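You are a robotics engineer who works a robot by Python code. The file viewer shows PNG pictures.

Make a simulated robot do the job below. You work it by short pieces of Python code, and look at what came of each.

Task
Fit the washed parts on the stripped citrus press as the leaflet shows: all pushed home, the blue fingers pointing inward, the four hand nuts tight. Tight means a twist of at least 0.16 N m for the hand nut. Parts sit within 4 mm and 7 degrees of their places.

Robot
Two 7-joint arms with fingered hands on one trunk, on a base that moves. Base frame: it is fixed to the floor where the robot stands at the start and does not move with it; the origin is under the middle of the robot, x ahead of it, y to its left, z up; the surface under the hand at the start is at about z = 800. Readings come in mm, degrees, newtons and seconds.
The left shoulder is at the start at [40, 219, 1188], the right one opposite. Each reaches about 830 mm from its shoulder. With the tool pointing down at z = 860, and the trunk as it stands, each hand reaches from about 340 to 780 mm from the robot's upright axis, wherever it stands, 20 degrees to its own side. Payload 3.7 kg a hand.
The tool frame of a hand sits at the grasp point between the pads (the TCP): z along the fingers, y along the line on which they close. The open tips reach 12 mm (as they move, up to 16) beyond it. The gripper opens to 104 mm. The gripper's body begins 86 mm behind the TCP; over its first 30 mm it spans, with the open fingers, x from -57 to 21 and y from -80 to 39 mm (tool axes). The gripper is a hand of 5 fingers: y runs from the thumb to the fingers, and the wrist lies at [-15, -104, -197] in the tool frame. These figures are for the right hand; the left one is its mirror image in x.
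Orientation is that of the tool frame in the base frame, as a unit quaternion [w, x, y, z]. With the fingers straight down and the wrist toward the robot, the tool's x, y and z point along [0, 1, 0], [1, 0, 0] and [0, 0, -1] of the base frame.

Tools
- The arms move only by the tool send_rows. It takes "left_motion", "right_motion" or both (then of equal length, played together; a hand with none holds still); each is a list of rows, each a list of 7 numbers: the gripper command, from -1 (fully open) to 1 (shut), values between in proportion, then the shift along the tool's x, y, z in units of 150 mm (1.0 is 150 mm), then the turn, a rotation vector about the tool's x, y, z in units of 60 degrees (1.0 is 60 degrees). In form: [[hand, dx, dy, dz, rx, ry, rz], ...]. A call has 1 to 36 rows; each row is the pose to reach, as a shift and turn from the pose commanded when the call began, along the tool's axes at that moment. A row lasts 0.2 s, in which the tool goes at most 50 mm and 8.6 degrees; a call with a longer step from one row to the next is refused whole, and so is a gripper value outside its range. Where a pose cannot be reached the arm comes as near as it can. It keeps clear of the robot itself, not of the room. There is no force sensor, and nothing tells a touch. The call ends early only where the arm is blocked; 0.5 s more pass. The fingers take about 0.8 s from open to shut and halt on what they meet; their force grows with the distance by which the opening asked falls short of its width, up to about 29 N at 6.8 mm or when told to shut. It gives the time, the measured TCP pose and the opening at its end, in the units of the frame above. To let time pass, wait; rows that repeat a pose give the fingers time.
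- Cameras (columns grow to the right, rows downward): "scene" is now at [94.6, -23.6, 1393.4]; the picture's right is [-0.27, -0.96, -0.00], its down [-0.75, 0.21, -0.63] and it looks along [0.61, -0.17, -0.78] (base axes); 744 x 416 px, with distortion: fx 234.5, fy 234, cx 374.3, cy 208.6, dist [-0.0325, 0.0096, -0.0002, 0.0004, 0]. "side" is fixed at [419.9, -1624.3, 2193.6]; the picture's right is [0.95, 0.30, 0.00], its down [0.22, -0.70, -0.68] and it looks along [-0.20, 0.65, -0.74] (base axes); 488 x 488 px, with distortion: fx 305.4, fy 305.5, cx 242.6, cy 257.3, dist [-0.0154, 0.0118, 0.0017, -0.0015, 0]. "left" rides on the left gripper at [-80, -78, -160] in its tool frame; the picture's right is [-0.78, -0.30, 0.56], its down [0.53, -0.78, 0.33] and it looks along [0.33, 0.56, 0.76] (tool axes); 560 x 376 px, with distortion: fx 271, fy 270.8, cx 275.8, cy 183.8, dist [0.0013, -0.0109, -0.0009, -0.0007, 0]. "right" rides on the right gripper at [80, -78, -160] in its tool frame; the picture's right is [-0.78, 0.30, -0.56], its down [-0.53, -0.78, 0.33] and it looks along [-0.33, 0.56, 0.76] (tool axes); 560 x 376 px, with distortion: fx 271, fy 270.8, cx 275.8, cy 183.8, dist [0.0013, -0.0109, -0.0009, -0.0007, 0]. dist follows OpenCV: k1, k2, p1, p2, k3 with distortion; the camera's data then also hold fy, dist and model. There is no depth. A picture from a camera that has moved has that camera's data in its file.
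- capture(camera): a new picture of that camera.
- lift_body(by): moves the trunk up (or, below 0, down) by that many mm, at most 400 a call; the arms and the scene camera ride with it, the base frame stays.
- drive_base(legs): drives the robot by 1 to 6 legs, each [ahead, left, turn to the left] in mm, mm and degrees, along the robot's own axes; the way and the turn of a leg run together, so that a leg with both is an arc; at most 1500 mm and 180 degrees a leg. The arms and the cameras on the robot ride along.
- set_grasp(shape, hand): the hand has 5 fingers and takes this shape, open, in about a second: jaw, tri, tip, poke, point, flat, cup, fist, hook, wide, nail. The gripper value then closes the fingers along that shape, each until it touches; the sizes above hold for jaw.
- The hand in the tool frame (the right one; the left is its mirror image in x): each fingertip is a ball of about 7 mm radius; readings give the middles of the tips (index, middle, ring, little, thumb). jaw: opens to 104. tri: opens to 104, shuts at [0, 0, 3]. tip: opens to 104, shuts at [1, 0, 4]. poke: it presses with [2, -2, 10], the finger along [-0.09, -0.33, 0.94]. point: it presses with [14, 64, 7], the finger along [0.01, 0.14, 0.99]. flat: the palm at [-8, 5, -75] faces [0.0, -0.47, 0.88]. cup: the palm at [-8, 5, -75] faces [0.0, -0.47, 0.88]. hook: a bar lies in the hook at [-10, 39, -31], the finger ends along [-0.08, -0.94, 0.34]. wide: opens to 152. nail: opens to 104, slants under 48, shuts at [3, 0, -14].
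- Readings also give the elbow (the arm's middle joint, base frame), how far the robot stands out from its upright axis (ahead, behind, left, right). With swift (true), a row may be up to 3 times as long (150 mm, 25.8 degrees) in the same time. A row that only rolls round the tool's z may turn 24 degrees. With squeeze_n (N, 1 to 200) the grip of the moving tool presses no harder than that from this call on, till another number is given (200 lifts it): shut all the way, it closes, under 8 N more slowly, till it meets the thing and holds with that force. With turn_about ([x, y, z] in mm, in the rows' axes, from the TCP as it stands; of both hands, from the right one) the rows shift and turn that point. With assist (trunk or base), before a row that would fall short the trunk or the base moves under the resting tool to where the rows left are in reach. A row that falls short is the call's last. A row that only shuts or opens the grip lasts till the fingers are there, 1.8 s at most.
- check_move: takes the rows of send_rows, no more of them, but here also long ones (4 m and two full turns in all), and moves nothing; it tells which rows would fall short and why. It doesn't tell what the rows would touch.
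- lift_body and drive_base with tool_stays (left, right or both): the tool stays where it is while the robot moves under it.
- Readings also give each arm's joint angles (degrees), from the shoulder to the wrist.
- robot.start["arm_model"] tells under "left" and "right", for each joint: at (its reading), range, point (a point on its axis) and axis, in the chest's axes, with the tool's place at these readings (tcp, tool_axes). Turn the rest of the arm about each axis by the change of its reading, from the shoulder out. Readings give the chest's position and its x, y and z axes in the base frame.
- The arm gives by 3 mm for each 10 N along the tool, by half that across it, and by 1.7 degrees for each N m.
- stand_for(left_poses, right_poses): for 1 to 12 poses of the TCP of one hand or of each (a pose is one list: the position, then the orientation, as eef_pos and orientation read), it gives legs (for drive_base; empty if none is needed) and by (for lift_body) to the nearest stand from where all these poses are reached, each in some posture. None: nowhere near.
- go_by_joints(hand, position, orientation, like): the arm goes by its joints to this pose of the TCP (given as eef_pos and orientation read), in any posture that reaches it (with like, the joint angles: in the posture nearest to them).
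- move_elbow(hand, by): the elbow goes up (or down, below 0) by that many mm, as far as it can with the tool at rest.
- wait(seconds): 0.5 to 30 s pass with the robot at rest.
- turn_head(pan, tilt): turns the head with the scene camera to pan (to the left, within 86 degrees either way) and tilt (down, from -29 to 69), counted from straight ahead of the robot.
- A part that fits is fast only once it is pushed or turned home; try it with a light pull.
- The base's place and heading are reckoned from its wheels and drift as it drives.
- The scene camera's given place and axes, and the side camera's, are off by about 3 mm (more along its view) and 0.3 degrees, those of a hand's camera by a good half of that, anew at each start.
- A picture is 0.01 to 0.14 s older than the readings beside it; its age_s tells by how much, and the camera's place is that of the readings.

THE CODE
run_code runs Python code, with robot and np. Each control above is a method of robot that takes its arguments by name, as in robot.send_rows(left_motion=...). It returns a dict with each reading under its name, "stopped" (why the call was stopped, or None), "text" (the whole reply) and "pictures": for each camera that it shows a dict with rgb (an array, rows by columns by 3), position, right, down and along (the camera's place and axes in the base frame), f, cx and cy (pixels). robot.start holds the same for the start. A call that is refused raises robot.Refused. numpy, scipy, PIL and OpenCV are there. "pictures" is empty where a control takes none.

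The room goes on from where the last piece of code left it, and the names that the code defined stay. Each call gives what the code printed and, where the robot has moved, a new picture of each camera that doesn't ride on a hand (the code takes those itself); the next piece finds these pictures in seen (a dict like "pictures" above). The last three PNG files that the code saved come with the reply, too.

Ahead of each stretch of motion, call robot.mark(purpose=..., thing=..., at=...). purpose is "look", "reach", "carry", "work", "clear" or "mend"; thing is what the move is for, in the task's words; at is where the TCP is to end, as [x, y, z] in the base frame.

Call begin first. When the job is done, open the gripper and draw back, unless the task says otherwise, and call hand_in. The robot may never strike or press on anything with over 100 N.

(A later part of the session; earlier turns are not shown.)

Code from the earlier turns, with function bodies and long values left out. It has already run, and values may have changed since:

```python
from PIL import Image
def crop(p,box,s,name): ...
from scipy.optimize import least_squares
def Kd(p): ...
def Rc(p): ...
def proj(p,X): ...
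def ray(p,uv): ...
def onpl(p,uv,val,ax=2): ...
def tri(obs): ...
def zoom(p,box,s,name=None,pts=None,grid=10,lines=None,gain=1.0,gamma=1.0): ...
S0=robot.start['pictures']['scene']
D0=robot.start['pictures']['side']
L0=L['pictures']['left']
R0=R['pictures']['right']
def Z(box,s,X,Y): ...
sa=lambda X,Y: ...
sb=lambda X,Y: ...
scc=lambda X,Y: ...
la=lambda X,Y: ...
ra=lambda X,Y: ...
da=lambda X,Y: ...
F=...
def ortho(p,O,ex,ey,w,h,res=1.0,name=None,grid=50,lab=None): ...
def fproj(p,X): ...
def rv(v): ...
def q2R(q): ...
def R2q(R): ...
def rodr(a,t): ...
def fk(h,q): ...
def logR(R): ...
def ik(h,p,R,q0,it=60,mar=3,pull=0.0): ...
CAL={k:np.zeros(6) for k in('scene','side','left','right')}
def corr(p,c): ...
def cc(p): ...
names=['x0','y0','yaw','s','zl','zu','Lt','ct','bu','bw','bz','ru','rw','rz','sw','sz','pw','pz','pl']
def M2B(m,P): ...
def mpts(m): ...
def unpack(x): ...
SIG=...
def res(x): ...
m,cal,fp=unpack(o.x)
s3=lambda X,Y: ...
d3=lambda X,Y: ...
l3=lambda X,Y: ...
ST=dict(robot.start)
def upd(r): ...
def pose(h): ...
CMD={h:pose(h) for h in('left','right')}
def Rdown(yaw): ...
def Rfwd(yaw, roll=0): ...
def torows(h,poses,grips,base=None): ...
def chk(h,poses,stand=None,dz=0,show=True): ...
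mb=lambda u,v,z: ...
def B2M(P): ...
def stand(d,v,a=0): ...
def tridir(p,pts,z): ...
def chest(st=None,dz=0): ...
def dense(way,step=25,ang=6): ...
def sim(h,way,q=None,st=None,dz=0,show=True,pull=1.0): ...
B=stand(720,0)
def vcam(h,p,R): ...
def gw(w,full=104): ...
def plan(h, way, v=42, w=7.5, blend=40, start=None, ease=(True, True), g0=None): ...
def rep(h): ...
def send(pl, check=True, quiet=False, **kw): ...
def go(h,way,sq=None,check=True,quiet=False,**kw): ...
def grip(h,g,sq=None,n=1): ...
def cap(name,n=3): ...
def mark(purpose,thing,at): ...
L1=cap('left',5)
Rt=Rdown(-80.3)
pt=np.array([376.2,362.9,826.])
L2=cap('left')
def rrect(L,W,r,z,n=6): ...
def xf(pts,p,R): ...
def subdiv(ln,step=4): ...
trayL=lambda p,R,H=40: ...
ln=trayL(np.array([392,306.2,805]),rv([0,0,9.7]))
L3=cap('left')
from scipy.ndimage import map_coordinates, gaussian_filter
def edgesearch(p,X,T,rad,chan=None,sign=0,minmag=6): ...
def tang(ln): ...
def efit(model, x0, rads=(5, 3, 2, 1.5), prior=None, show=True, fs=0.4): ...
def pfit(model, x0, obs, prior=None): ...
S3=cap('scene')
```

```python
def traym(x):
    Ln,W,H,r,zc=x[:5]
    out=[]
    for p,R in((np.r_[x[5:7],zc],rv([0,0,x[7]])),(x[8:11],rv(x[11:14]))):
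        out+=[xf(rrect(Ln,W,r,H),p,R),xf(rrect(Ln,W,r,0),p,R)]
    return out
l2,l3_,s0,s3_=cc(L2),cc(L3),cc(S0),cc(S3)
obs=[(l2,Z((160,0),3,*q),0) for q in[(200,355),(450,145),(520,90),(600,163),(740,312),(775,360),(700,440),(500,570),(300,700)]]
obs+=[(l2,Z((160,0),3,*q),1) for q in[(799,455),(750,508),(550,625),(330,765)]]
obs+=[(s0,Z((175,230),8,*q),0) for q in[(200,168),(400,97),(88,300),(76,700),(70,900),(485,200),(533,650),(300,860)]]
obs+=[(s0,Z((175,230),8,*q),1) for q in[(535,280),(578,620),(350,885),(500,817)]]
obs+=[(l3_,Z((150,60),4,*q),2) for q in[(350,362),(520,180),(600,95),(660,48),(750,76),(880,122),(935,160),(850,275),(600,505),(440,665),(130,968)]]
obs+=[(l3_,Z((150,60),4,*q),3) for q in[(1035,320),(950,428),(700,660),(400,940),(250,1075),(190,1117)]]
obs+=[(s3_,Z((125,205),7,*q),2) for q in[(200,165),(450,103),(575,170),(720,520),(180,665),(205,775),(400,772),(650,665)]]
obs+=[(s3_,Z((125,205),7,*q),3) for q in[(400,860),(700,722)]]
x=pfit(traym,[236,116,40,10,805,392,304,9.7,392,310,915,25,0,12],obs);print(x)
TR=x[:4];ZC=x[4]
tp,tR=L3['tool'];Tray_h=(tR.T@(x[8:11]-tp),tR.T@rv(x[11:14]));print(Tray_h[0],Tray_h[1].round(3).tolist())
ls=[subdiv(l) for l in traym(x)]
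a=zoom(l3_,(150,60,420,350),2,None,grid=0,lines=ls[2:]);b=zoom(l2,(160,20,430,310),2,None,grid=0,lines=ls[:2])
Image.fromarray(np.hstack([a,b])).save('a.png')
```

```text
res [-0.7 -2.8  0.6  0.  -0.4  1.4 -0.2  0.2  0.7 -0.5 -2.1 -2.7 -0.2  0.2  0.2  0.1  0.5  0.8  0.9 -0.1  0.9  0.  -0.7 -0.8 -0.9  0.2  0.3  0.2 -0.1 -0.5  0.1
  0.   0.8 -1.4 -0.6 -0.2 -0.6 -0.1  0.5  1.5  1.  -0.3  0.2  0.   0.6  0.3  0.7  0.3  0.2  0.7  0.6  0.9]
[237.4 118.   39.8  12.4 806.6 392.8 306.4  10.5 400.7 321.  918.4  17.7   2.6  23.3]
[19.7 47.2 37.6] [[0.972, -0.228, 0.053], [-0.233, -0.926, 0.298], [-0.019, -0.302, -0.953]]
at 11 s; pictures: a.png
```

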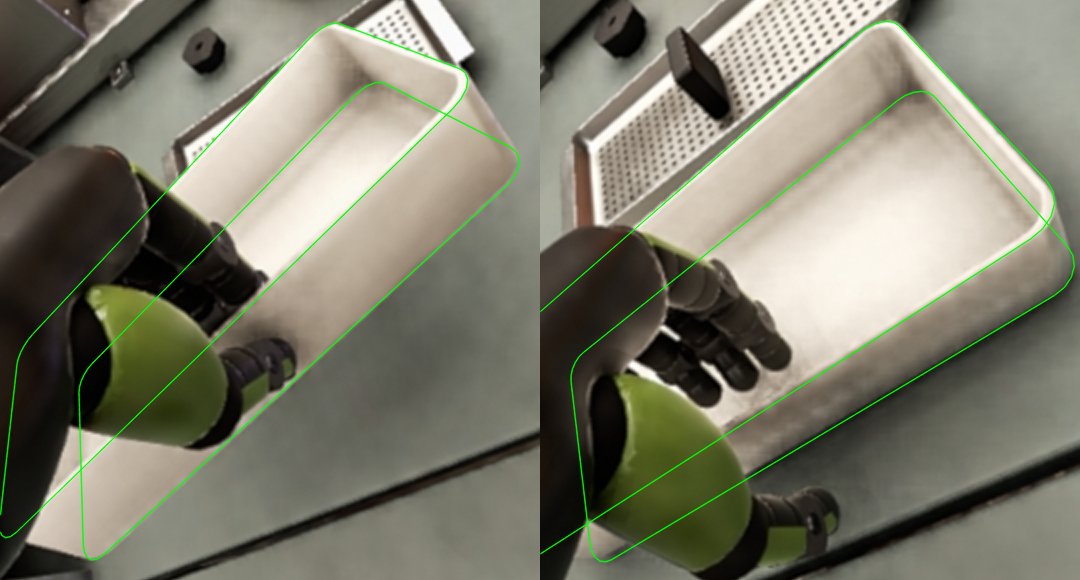

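```python
def toolfor(obj_h,p,R):
    Rt_=R@obj_h[1].T;return np.array(p,float)-Rt_@obj_h[0],Rt_
def drive(st,**kw):
    x,y,a=ST['robot x, y, heading'];d=rv([0,0,-a])@np.array([st[0]-x,st[1]-y,0]);da=st[2]-a
    # leg is an arc: way along own axes while turning
    th=np.radians(da)
    if abs(th)>1e-4:
        A=np.array([[np.sin(th),-(1-np.cos(th))],[1-np.cos(th),np.sin(th)]])/th;leg=np.linalg.solve(A,d[:2])
    else: leg=d[:2]
    before={h:pose(h) for h in CMD}
    r=upd(robot.drive_base(legs=[[float(leg[0]),float(leg[1]),float(da)]],**kw))
    x2,y2,a2=ST['robot x, y, heading'];T=rv([0,0,a2-a])
    for h in CMD: CMD[h]=(T@(CMD[h][0]-[x,y,0])+[x2,y2,0],T@CMD[h][1])
    print('stopped',r['stopped'],'now',ST['robot x, y, heading'],'wanted',np.round(st,1))
    for h in CMD: rep(h)
mark('carry','juice tray',toolfor(Tray_h,mb(-61,0,847),rv([0,0,97]))[0])
p,R=toolfor(Tray_h,[440,290,1010],rv([0,0,50]));print(p)
go('left',[(p,R)])
drive(B)
upd(robot.turn_head(pan=0,tilt=44));
```

```text
[ 389.7  322.6 1030.8]
left t=13.3 p [ 389.1  326.  1031.3] dev(tool) [ 1.6 -2.8 -1.3] [-0.  -0.1  0. ] w 0.2 q [ 102.   98. -100.  118.  124.  -48.  -48.] elb [  15.  532. 1177.] chest z 1185.0
stopped None now [-110.1, -340.5, 6.7] wanted [-112.9 -344.4    7. ]
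left t=16.3 p [ 237.5   26.1 1030.3] dev(tool) [-1.  -3.6 -0.7] [ 0.1 -0.1 -0. ] w 0.2 q [ 102.   98. -100.  118.  124.  -48.  -48.] elb [-154.  195. 1176.] chest z 1186.3
right t=16.3 p [ 301.8 -795.8 1266.6] dev(tool) [-0.5 -1.6  0.5] [-0.1  0.1  0.1] w 103.6 q [ 25. 111.   8.  91. 111. -85.   4.] elb [ -42. -849. 1302.] chest z 1186.3
at 17 s; pictures: scene, side
```

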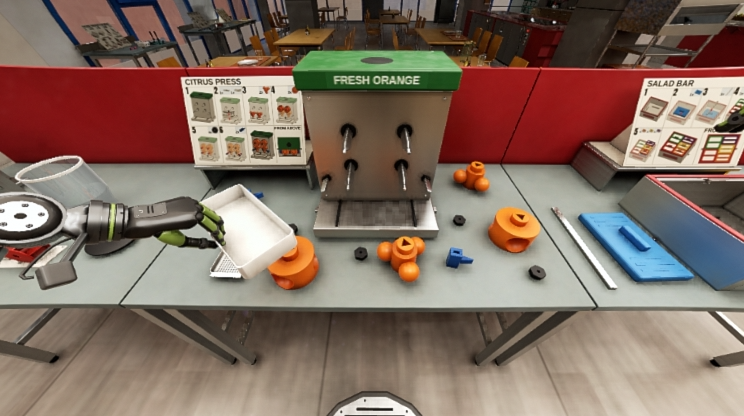

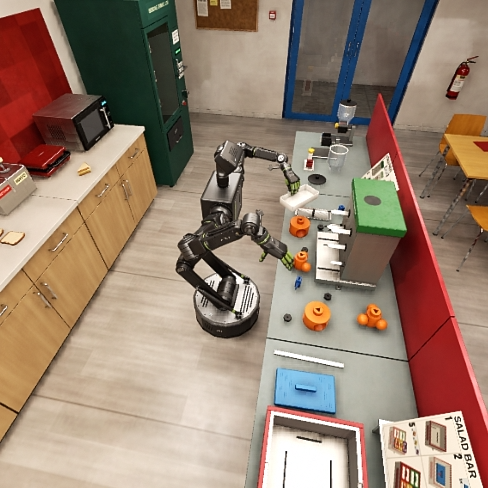

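```python
def circ(c,r,ax='u',n=36,a0=0,a1=360):
    a=np.radians(np.linspace(a0,a1,n+1))
    return np.array(c,float)+(np.stack([0*a,r*np.cos(a),r*np.sin(a)],1) if ax=='u' else np.stack([r*np.cos(a),r*np.sin(a),0*a],1))
def mlines(m):
    L_=[]
    bu,bw,bz=m['bu'],m['bw'],m['bz']
    L_.append([[0,bw,bz],[-bu,bw,bz],[-bu,-bw,bz],[0,-bw,bz]])
    for s in(1,-1):
        L_.append([[-m['ru'],s*m['rw'],m['rz']],[0,s*m['rw'],m['rz']]])
        L_.append([[-m['pl'],s*m['pw'],m['pz']],[0,s*m['pw'],m['pz']]])
        for z in(m['zl'],m['zu']):
            L_.append(circ([-2,s*m['s'],z],22));L_.append([[-m['Lt'],s*m['s'],z],[0,s*m['s'],z]])
    return [subdiv(M2B(m,l)) for l in L_]
S4=cap('scene',6)
zoom(cc(S4),(295,85,465,290),6,'a.png',lines=mlines(m))
zoom(cc(S4),(295,85,465,290),6,'b.png')
```

```text
at 17 s; pictures: a.png, b.png
```

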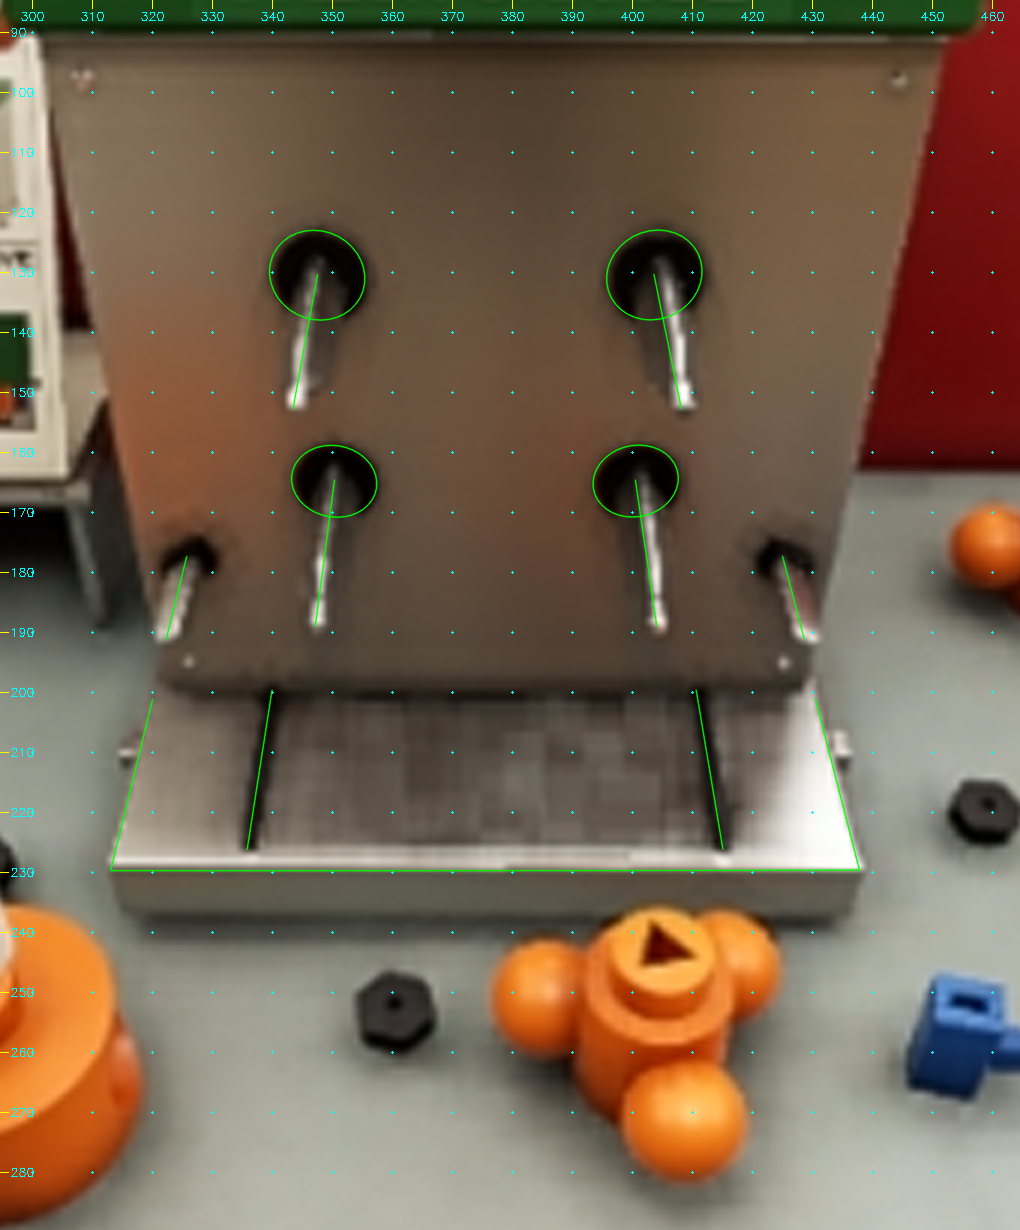

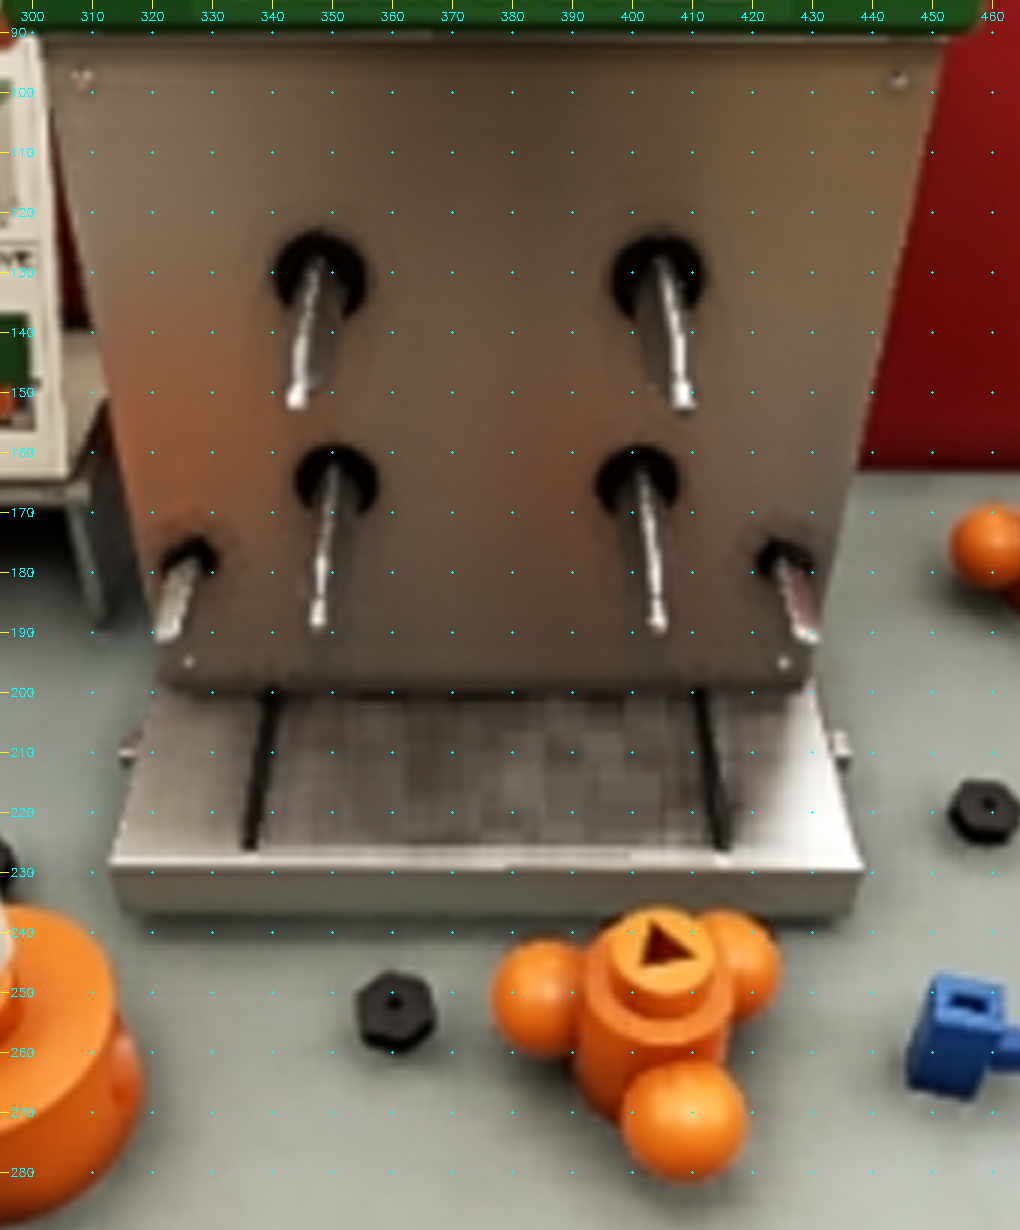

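```python
def sync(h): CMD[h]=pose(h)
sync('left');sync('right')
def inhand(obj_h,pic): tp,tR=pic['tool'];return tp+tR@obj_h[0],tR@obj_h[1]
def trayl(p,R): return [subdiv(xf(rrect(TR[0],TR[1],TR[3],TR[2]),p,R)),subdiv(xf(rrect(TR[0],TR[1],TR[3],0),p,R))]
L4=cap('left');a=zoom(cc(L4),(150,60,420,350),2,None,grid=0,lines=trayl(*inhand(Tray_h,L4)))
Image.fromarray(a).save('a.png')
RT=rv([0,0,m['yaw']+90])
way=[toolfor(Tray_h,mb(-215,15,935),RT)+(dict(b=50),),toolfor(Tray_h,mb(-85,0,872),RT)+(dict(v=30),)]
q=sim('left',[w[:2] for w in way])
```

```text
[ 328. -283.  956.] [ 78.  26. -94. 126.  21. -90.  87.] elb [ 176.   34. 1124.] err 0.0 maxstep 18
   [ 459. -282.  893.] [ 74.  20. -95.  94.  19. -65.  79.] elb [ 183.    6. 1100.] err 0.0 maxstep 6
at 17 s; pictures: a.png
```

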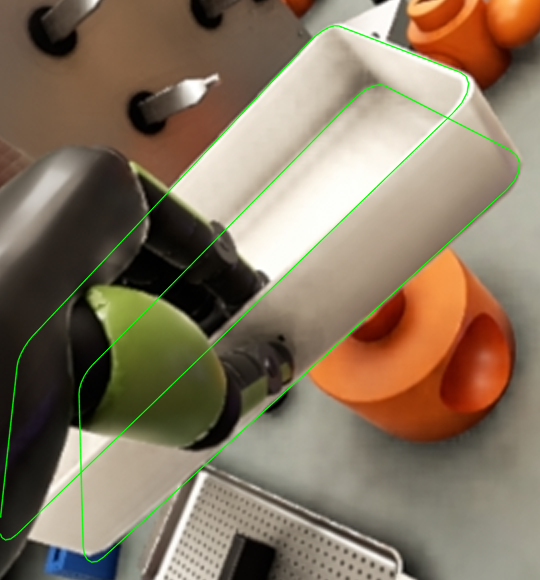

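```python
go('left',way)
L5=cap('left');S5=cap('scene')
ls=trayl(*inhand(Tray_h,L5))+mlines(m)
zoom(cc(L5),(100,0,560,376),3,'a.png',grid=0,lines=ls)
zoom(cc(S5),(295,130,465,270),6,'b.png',lines=ls,grid=0)
```

```text
left t=21.1 p [ 459.2 -282.1  894.1] dev(tool) [-0.2  0.4 -1.3] [0.3 0.1 0.2] w 0.2 q [ 77.  20. -98.  96.  21. -64.  82.] elb [ 190.    8. 1115.] chest z 1184.0
at 21 s; pictures: scene, side, a.png, b.png
```

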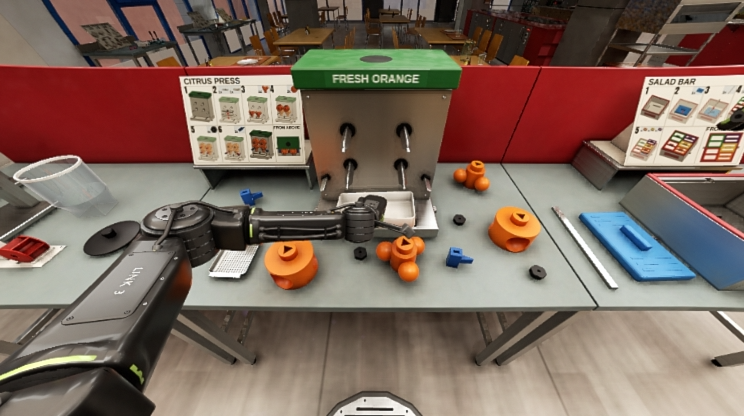

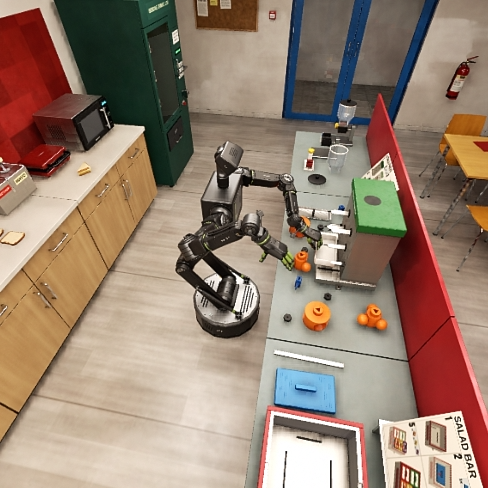

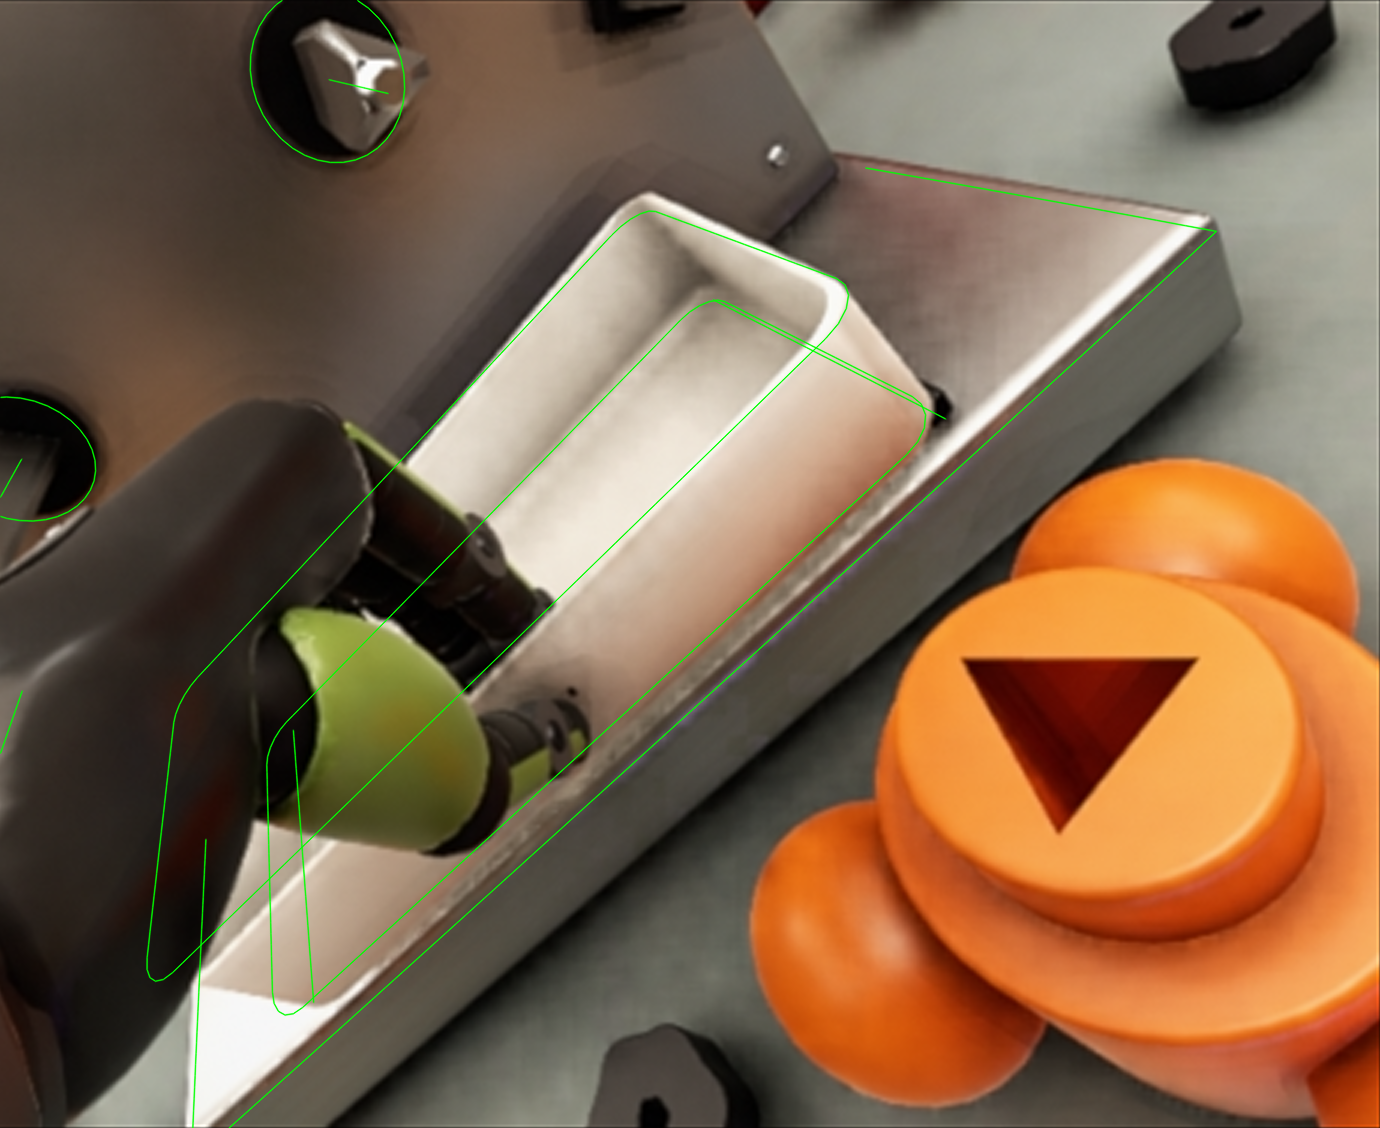

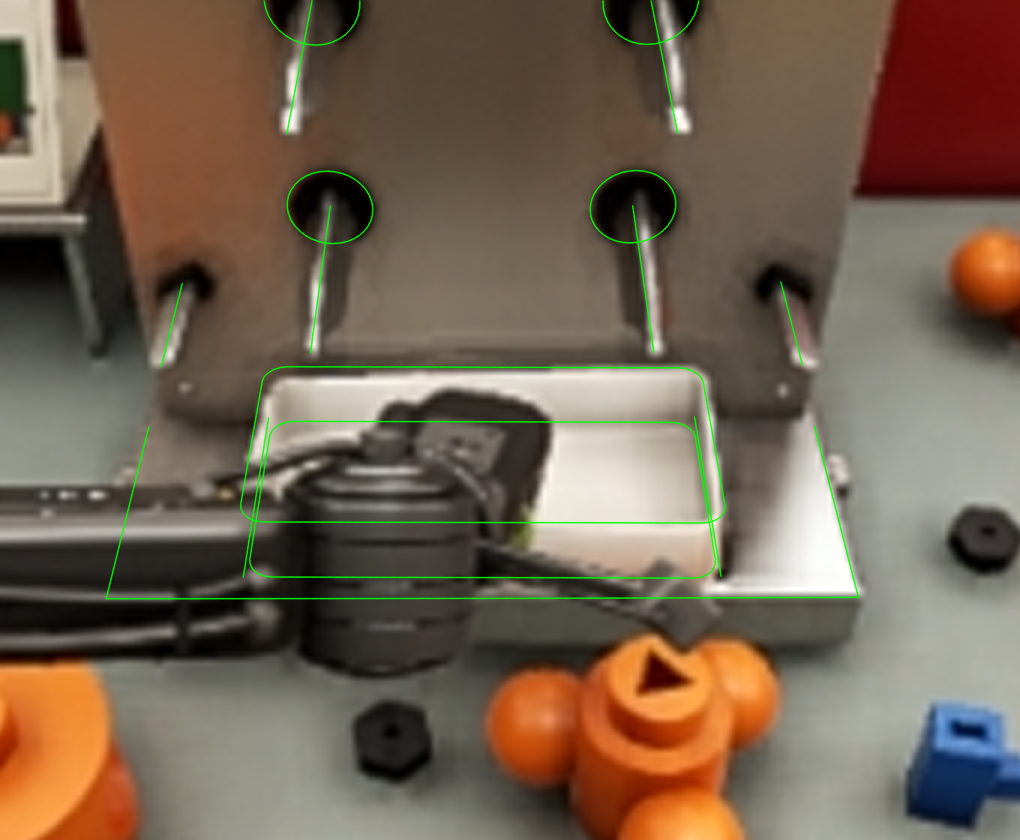

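```python
zoom(L5,(170,0,420,160),5,'a.png',gamma=0.7)
zoom(L5,(150,150,520,376),3,'b.png',grid=20)
zoom(S5,(310,170,445,240),10,'c.png')
```

```text
at 21 s; pictures: a.png, b.png, c.png
```

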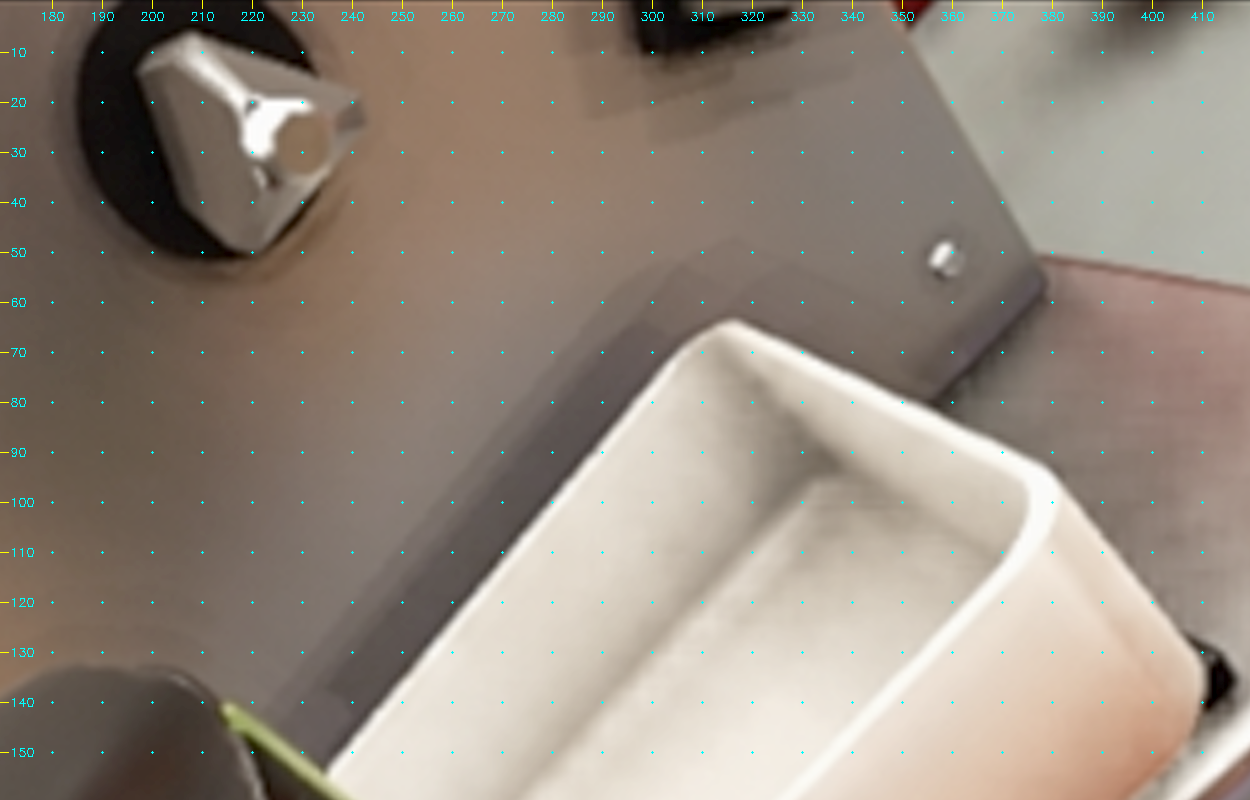

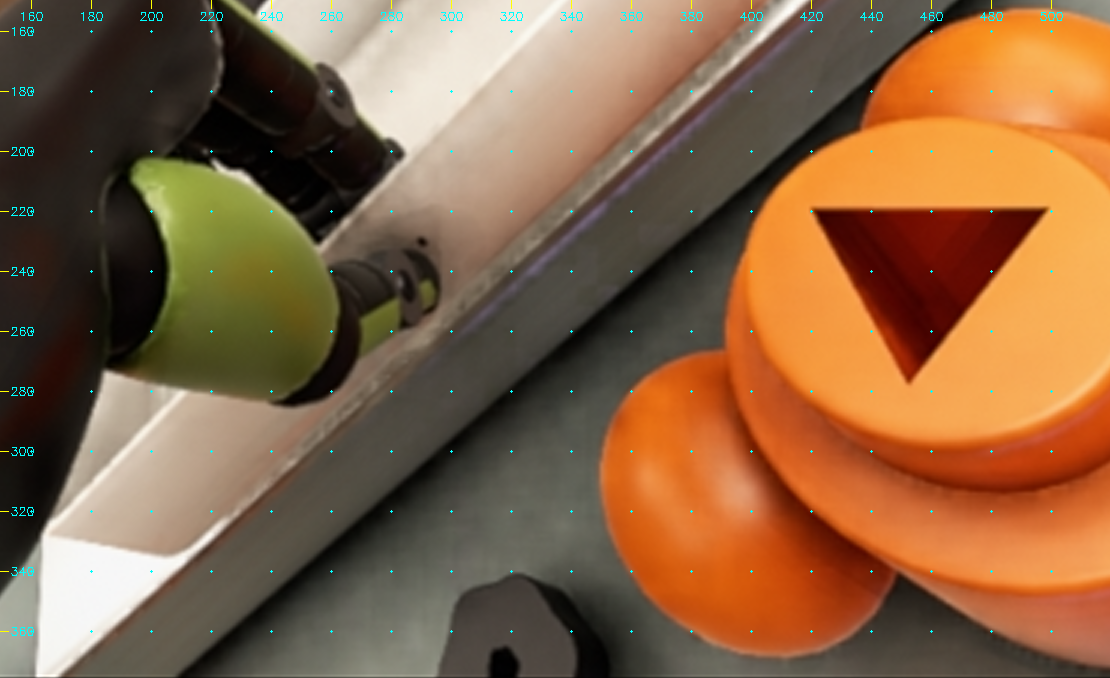

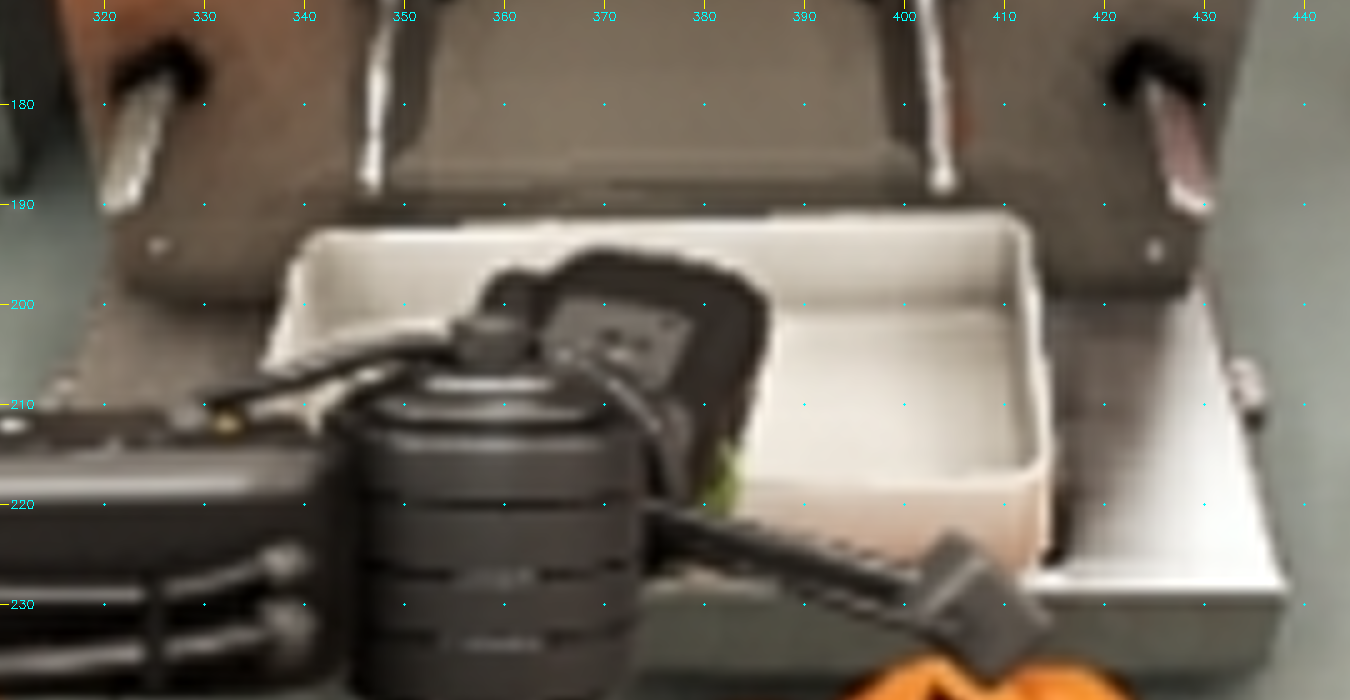

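```python
PAR={k:float(m[k]) for k in names if k not in('x0','y0','yaw')}
PAR.update(cr=22.,sz2=1215.,nz=820.5,rtz=899.,tr=16.6,fz=860.7)
for k in('nutA','nutB','nutC','nutD','rot1','rot2','drum2','fin1','fin2'):
    u_=B2M(fp[k]);PAR[k+'u'],PAR[k+'v']=u_[:2]
PAR['drum1u'],PAR['drum1v']=B2M([324.6,-54.7,0])[:2]
PAR.update(rot1a=13.,drum1a=43.3,drum2a=50.5,rot2a=35.)
for e in(0,1): PAR.update({'x%d'%e:m['x0'],'y%d'%e:m['y0'],'a%d'%e:m['yaw']})
for k in CAL:
    for i in range(6): PAR['%s%d'%(k,i)]=CAL[k][i]
def feat(n,a):
    s=1 if 'L' in n[1:2] else -1
    if n[2:]=='tip': return [[-a['Lt'],s*a['s'],a['zu'] if n[0]=='U' else a['zl']]]
    if n[2:]=='col': return [[-a['ct'],s*a['s'],a['zu'] if n[0]=='U' else a['zl']]]
    if n[2:]=='rim': return circ([-a['ct']/2,s*a['s'],a['zu'] if n[0]=='U' else a['zl']],a['cr'],n=48)
    s=1 if n[-1]=='L' else -1
    if n[:5]=='baseF': return [[-a['bu'],s*a['bw'],a['bz']]]
    if n[:5]=='baseS': return [[-a['bu']-20,s*a['bw'],a['bz']],[100,s*a['bw'],a['bz']]]
    if n[:4]=='rail': return [[-a['ru'],s*a['rw'],a['rz']]]
    if n[:3]=='scr': return [[-1,s*a['sw'],a['sz']]]
    if n[:3]=='top': return [[-1,s*a['sw'],a['sz2']]]
    if n[:3]=='peg': return [[-a['pl'],s*a['pw'],a['pz']]]
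    if n[:3]=='nut': return [[a[n+'u'],a[n+'v'],a['nz']]]
    if n[:3]=='fin': return [[a[n+'u'],a[n+'v'],a['fz']]]
    if '_' in n:
        k,i=n.split('_');t=np.radians(a[k+'a']+120*int(i));return [[a[k+'u']+a['tr']*np.cos(t),a[k+'v']+a['tr']*np.sin(t),a['rtz']]]
    return [[a[n+'u'],a[n+'v'],a['rtz']]]
OBS=[]
for p in(S0,D0,L0,R0,L1,L2,L3): p['ep']=0
for p in(S4,S5,L4,L5): p['ep']=1
def add(p,box,s,sig=0.4,**kw):
    for n,v in kw.items():
        for q in (v if isinstance(v,list) else [v]): OBS.append((p,Z(box,s,*q),n,sig*(2.5 if n[:3] in('peg','rai') else 1.5 if n[:5]=='baseF' else 1)))
for k,o in F.items():
    if k in('pegLb','pegRb','tabL'): continue
    for p,uv in o: OBS.append((p,uv,k,1.0 if k[:3] in('peg','rai') or k[2:]=='col' else 0.5))
add(R0,(0,0),4,rot1_0=(368,853),rot1_1=(308,906),rot1_2=(392,917),sig=0.7)
add(L0,(215,200),5,drum1_0=(957,436),drum1_2=(1044,414),drum1_1=(1029,504),sig=0.7)
add(S0,(170,195),5,drum1=(961,355));add(D0,(285,180),14,drum1=(217,549))
add(L0,(250,0),4,topL=(162,321));add(R0,(0,0),4,topR=(1053,184))
add(L1,(360,250),10,fin1=(301,423));add(L3,(150,60),4,nutA=(399,92));add(L2,(160,0),3,nutA=(108,92))
add(S4,(295,85),6,ULtip=(296,402),URtip=(683,402),LLtip=(318,622),LRtip=(658,624),scrL=(188,661),scrR=(784,662),topL=(82,76),topR=(897,78),baseFL=(110,866),baseFR=(862,868),railL=(250,849),railR=(725,850),nutB=(393,1002),nutC=(988,803),rot1=(664,947),fin2=(968,1004),pegL=(167,635),pegR=(807,636))
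add(S5,(310,170),10,LLtip=(370,183),LRtip=(942,183),scrL=(157,244),scrR=(1155,250),baseFR=(1288,592))
add(S5,(295,130),6,ULtip=(290,125),URtip=(681,125),nutB=(391,732),nutC=(986,528),rot1=(661,676),fin2=(967,730))
add(L5,(170,0),5,LRtip=(302,143),scrR=(946,260),LRrim=[(76,90),(95,178),(150,235),(215,256),(290,222),(305,40),(92,15)],baseSR=[(1060,256),(1240,287)],sig=0.6)
add(L5,(100,0),3,baseFR=(1212,216),nutC=(1247,17),sig=1.0)
add(L5,(150,150),3,nutB=(504,663),rot1_0=(812,209),rot1_2=(1049,207),rot1_1=(909,384),baseSL=[(42,550),(36,670)],sig=1.0)
PN={}
def E2B(a,e,X): return np.array(X,float)@rv([0,0,a['a%d'%e]]).T+[a['x%d'%e],a['y%d'%e],0]
def pres(p,uv,X):
    u=fproj(p,X)
    if len(u)==1: return u[0]-uv
    a,b=u[:-1],u[1:];d=b-a;t=np.clip(((uv-a)*d).sum(1)/((d*d).sum(1)+1e-12),0,1);e=uv-(a+d*t[:,None]);j=np.argmin((e*e).sum(1))
    return np.array([np.linalg.norm(e[j])*np.sign(d[j,0]*e[j,1]-d[j,1]*e[j,0])])
def BA(show=True):
    keys=list(PAR);pics=list({id(o[0]):o[0] for o in OBS}.values());n=len(keys);x00=np.array([PAR[k] for k in keys])
    PS=np.array([.35,.35,.35,.05,.05,.05])
    from scipy.sparse import lil_matrix
    def f(x,detail=False):
        a=dict(zip(keys,x));cams={}
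        for j,p in enumerate(pics): cams[id(p)]=corr(p,np.array([a['%s%d'%(p['name'],i)] for i in range(6)])+x[n+6*j:n+6*j+6])
        r=[];cache={}
        for p,uv,nm,sg in OBS:
            key=(nm,p['ep'])
            if key not in cache:
                X=E2B(a,p['ep'],feat(nm,a));cache[key]=subdiv(X,25) if len(X)==2 else X
            r.append(pres(cams[id(p)],uv,cache[key])/sg)
        if detail: return r
        r+=[np.array([a['%s%d'%(k,i)] for i in range(6)])/SIG[k] for k in SIG]+[(x[n:].reshape(-1,6)/PS).ravel(),(x[:n]-x00)/30,[(a['ct']-4)/1.]]
        return np.concatenate(r)
    o=least_squares(f,np.r_[x00,np.concatenate([PN.get(id(p),np.zeros(6)) for p in pics])],loss='soft_l1',f_scale=1.5,max_nfev=12,x_scale='jac')
    PAR.update(zip(keys,map(float,o.x[:n])))
    for j,p in enumerate(pics): PN[id(p)]=o.x[n+6*j:n+6*j+6]
    for k in CAL: CAL[k]=np.array([PAR['%s%d'%(k,i)] for i in range(6)])
    sd=np.sqrt(np.diag(np.linalg.pinv(o.jac.T@o.jac)))
    if show:
        print(' '.join('%s=%.2f(%.1f)'%(k,PAR[k],s_) for k,s_ in zip(keys,sd)))
        print('rms',np.sqrt((o.fun**2).mean()))
        for ob,r in zip(OBS,f(o.x,True)):
            if np.abs(r).max()>2.5: print('  outlier',ob[0]['name'],ob[0]['ep'],ob[2],ob[1],r*ob[3])
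def useep(e):
    global EP;EP=e
    m.update({k:PAR[k] for k in names if k in PAR and k not in('x0','y0')});m.update(x0=PAR['x%d'%e],y0=PAR['y%d'%e],yaw=PAR['a%d'%e])
def cc(p): return corr(p,CAL[p['name']]+PN.get(id(p),0))
import time;t0=time.time();BA();useep(1);print(time.time()-t0)
```

```text
s=77.86(0.2) zl=999.59(1.3) zu=1112.84(1.3) Lt=119.64(0.8) ct=3.85(0.8) bu=134.76(1.1) bw=197.02(0.8) bz=848.35(1.6) ru=125.67(1.4) rw=125.02(1.0) rz=853.47(2.7) sw=172.10(0.4) sz=874.17(1.6) pw=161.44(1.0) pz=951.47(2.3) pl=70.46(1.5) cr=22.00(0.3) sz2=1199.04(1.3) nz=821.83(1.5) rtz=900.40(1.6) tr=16.45(0.2) fz=859.54(2.2) nutAu=-106.71(1.2) nutAv=283.41(0.9) nutBu=-202.60(0.9) nutBv=46.11(0.5) nutCu=-62.72(1.2) nutCv=-288.65(0.9) nutDu=-268.71(1.9) nutDv=-461.58(2.2) rot1u=-228.18(1.0) rot1v=-79.18(0.4) rot2u=154.74(1.9) rot2v=-397.08(1.6) drum2u=-127.03(1.5) drum2v=-439.55(1.5) fin1u=33.14(1.6) fin1v=476.40(1.0) fin2u=-228.90(1.3) fin2v=-227.01(1.0) drum1u=-250.17(1.1) drum1v=234.24(0.7) rot1a=12.34(0.7) drum1a=43.30(2.2) drum2a=50.50(30.0) rot2a=35.00(30.0) x0=601.38(1.3) y0=-257.23(1.0) a0=7.04(0.1) x1=605.09(1.4) y1=-258.92(1.0) a1=6.71(0.1) scene0=-1.75(1.3) scene1=-0.19(1.3) scene2=-4.00(1.5) scene3=-0.03(0.1) scene4=-0.08(0.1) scene5=-0.21(0.1) side0=0.29(1.9) side1=-0.15(1.9) side2=1.90(3.8) side3=0.02(0.1) side4=0.03(0.1) side5=-0.08(0.2) left0=-0.34(1.0) left1=-0.21(0.8) left2=-0.77(1.3) left3=0.01(0.1) left4=0.01(0.1) left5=-0.19(0.1) right0=0.29(1.0) right1=1.51(1.2) right2=1.75(1.4) right3=-0.09(0.1) right4=-0.03(0.1) right5=0.03(0.1)
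rms 0.40922933171366777
35.934587717056274
at 21 s; pictures: none, as the robot has not moved
```

```python
def traym2(x):
    return [xf(rrect(TR[0],TR[1],TR[3],TR[2]),x[:3],rv(x[3:6])@RT),xf(rrect(TR[0],TR[1],TR[3],0),x[:3],rv(x[3:6])@RT)]
RT=rv([0,0,m['yaw']+90])
l5,s5=cc(L5),cc(S5)
obs=[(l5,Z((170,0),5,*q),0) for q in[(335,757),(500,553),(660,366),(733,317),(830,358),(980,430),(1058,495),(1000,592),(850,755)]]
obs+=[(l5,Z((170,0),5,*q),1) for q in[(1206,690),(1160,775)]]
obs+=[(l5,Z((150,150),3,*q),0) for q in[(480,85),(340,232),(160,420),(60,520)]]
obs+=[(l5,Z((150,150),3,*q),1) for q in[(750,55),(560,218),(300,440),(215,527),(175,556)]]
obs+=[(s5,Z((310,170),10,*q),0) for q in[(400,226),(700,218),(960,209),(1038,300),(1050,430),(280,300),(265,355),(800,490),(980,483)]]
x=pfit(traym2,np.r_[mb(-85,0,872),0,0,0],obs);print(B2M(x[:3]),x[3:])
tp,tR=L5['tool'];Tray_h=(tR.T@(x[:3]-tp),tR.T@rv(x[3:6])@RT)
ls=trayl(*inhand(Tray_h,L5))+mlines(m)
zoom(l5,(100,0,560,376),2,'a.png',grid=0,lines=ls)
zoom(s5,(310,170,445,240),8,'b.png',lines=ls,grid=0)
p,R=toolfor(Tray_h,mb(-60,0,848),RT);print(B2M(p),R.round(2).tolist())
```

```text
res [-0.6  0.4 -0.  -0.4  0.3  0.4  0.  -0.3  1.1 -1.  -0.2 -1.2 -0.3  0.5 -0.   8.2  4.6 -0.6  1.2 -0.8  0.3  0.4  0.7  0.2  0.1  0.2  0.4  0.3 -0.1]
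[-92.6  -0.8 872.5] [-4.3 -1.  -2.9]
[-114.4   -9.6  869.5] [[0.06, 0.96, 0.28], [0.99, -0.1, 0.11], [0.13, 0.27, -0.95]]
at 21 s; pictures: a.png, b.png
```

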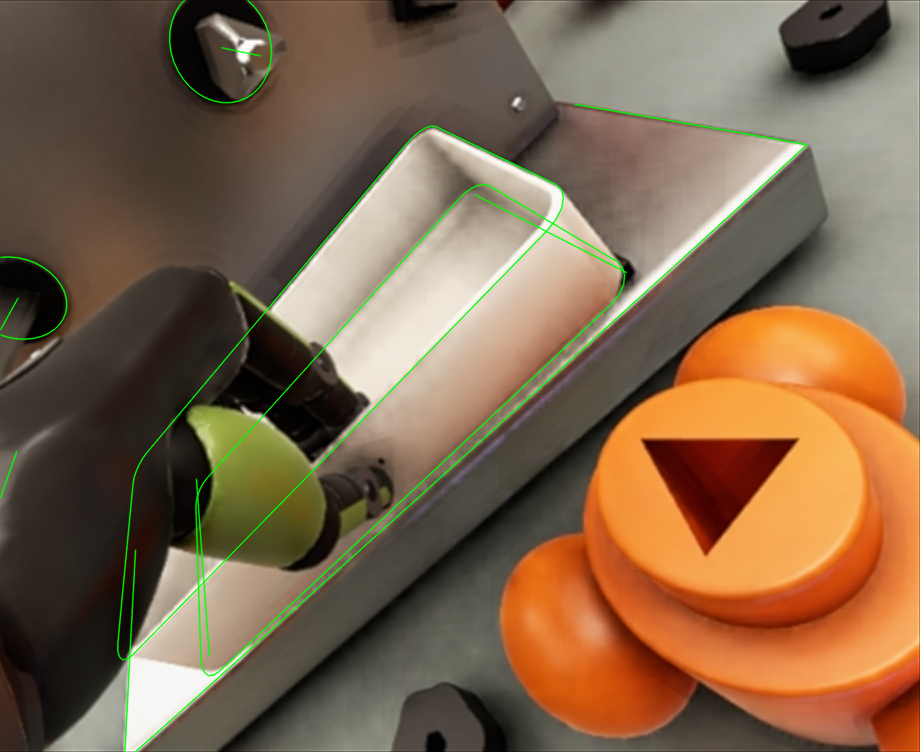

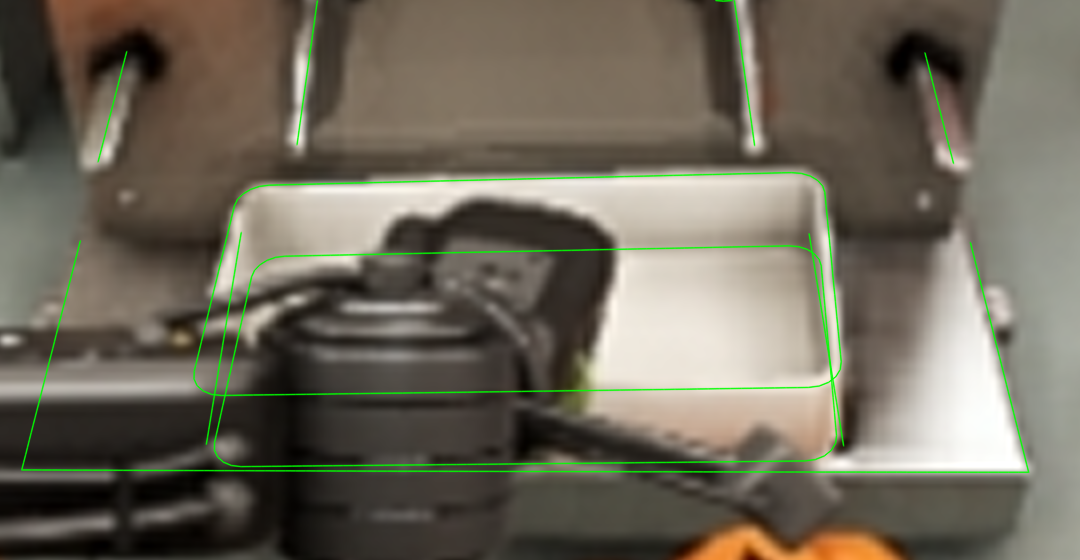

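```python
obs2=obs+[o for o in obs if tuple(o[1].round(1)) in (tuple(Z((150,150),3,215,527).round(1)),tuple(Z((150,150),3,175,556).round(1)))]*4
x=pfit(traym2,np.r_[mb(-85,0,872),0,0,0],obs2);print(B2M(x[:3]),x[3:])
ls=trayl(x[:3],rv(x[3:6])@RT)+mlines(m)
zoom(l5,(150,200,330,376),6,'a.png',grid=10,lines=ls[:2])
zoom(l5,(280,50,440,240),6,'b.png',grid=10,lines=ls[:2])
zoom(s5,(310,170,445,240),8,'c.png',lines=ls,grid=0)
```

```text
res [ 0.1  0.7 -0.  -0.8 -0.   0.4  0.2 -0.3  0.9 -0.9  0.2 -1.5 -0.9 -0.4 -1.1  8.6  4.7 -0.9  0.8 -0.2  0.5  0.4  0.6  0.1  0.1  0.6  0.7  0.3 -0.1  0.8 -0.2
  0.8 -0.2  0.8 -0.2  0.8 -0.2]
[-91.2  -1.6 871.1] [-4.7 -1.2 -3.1]
at 21 s; pictures: a.png, b.png, c.png
```

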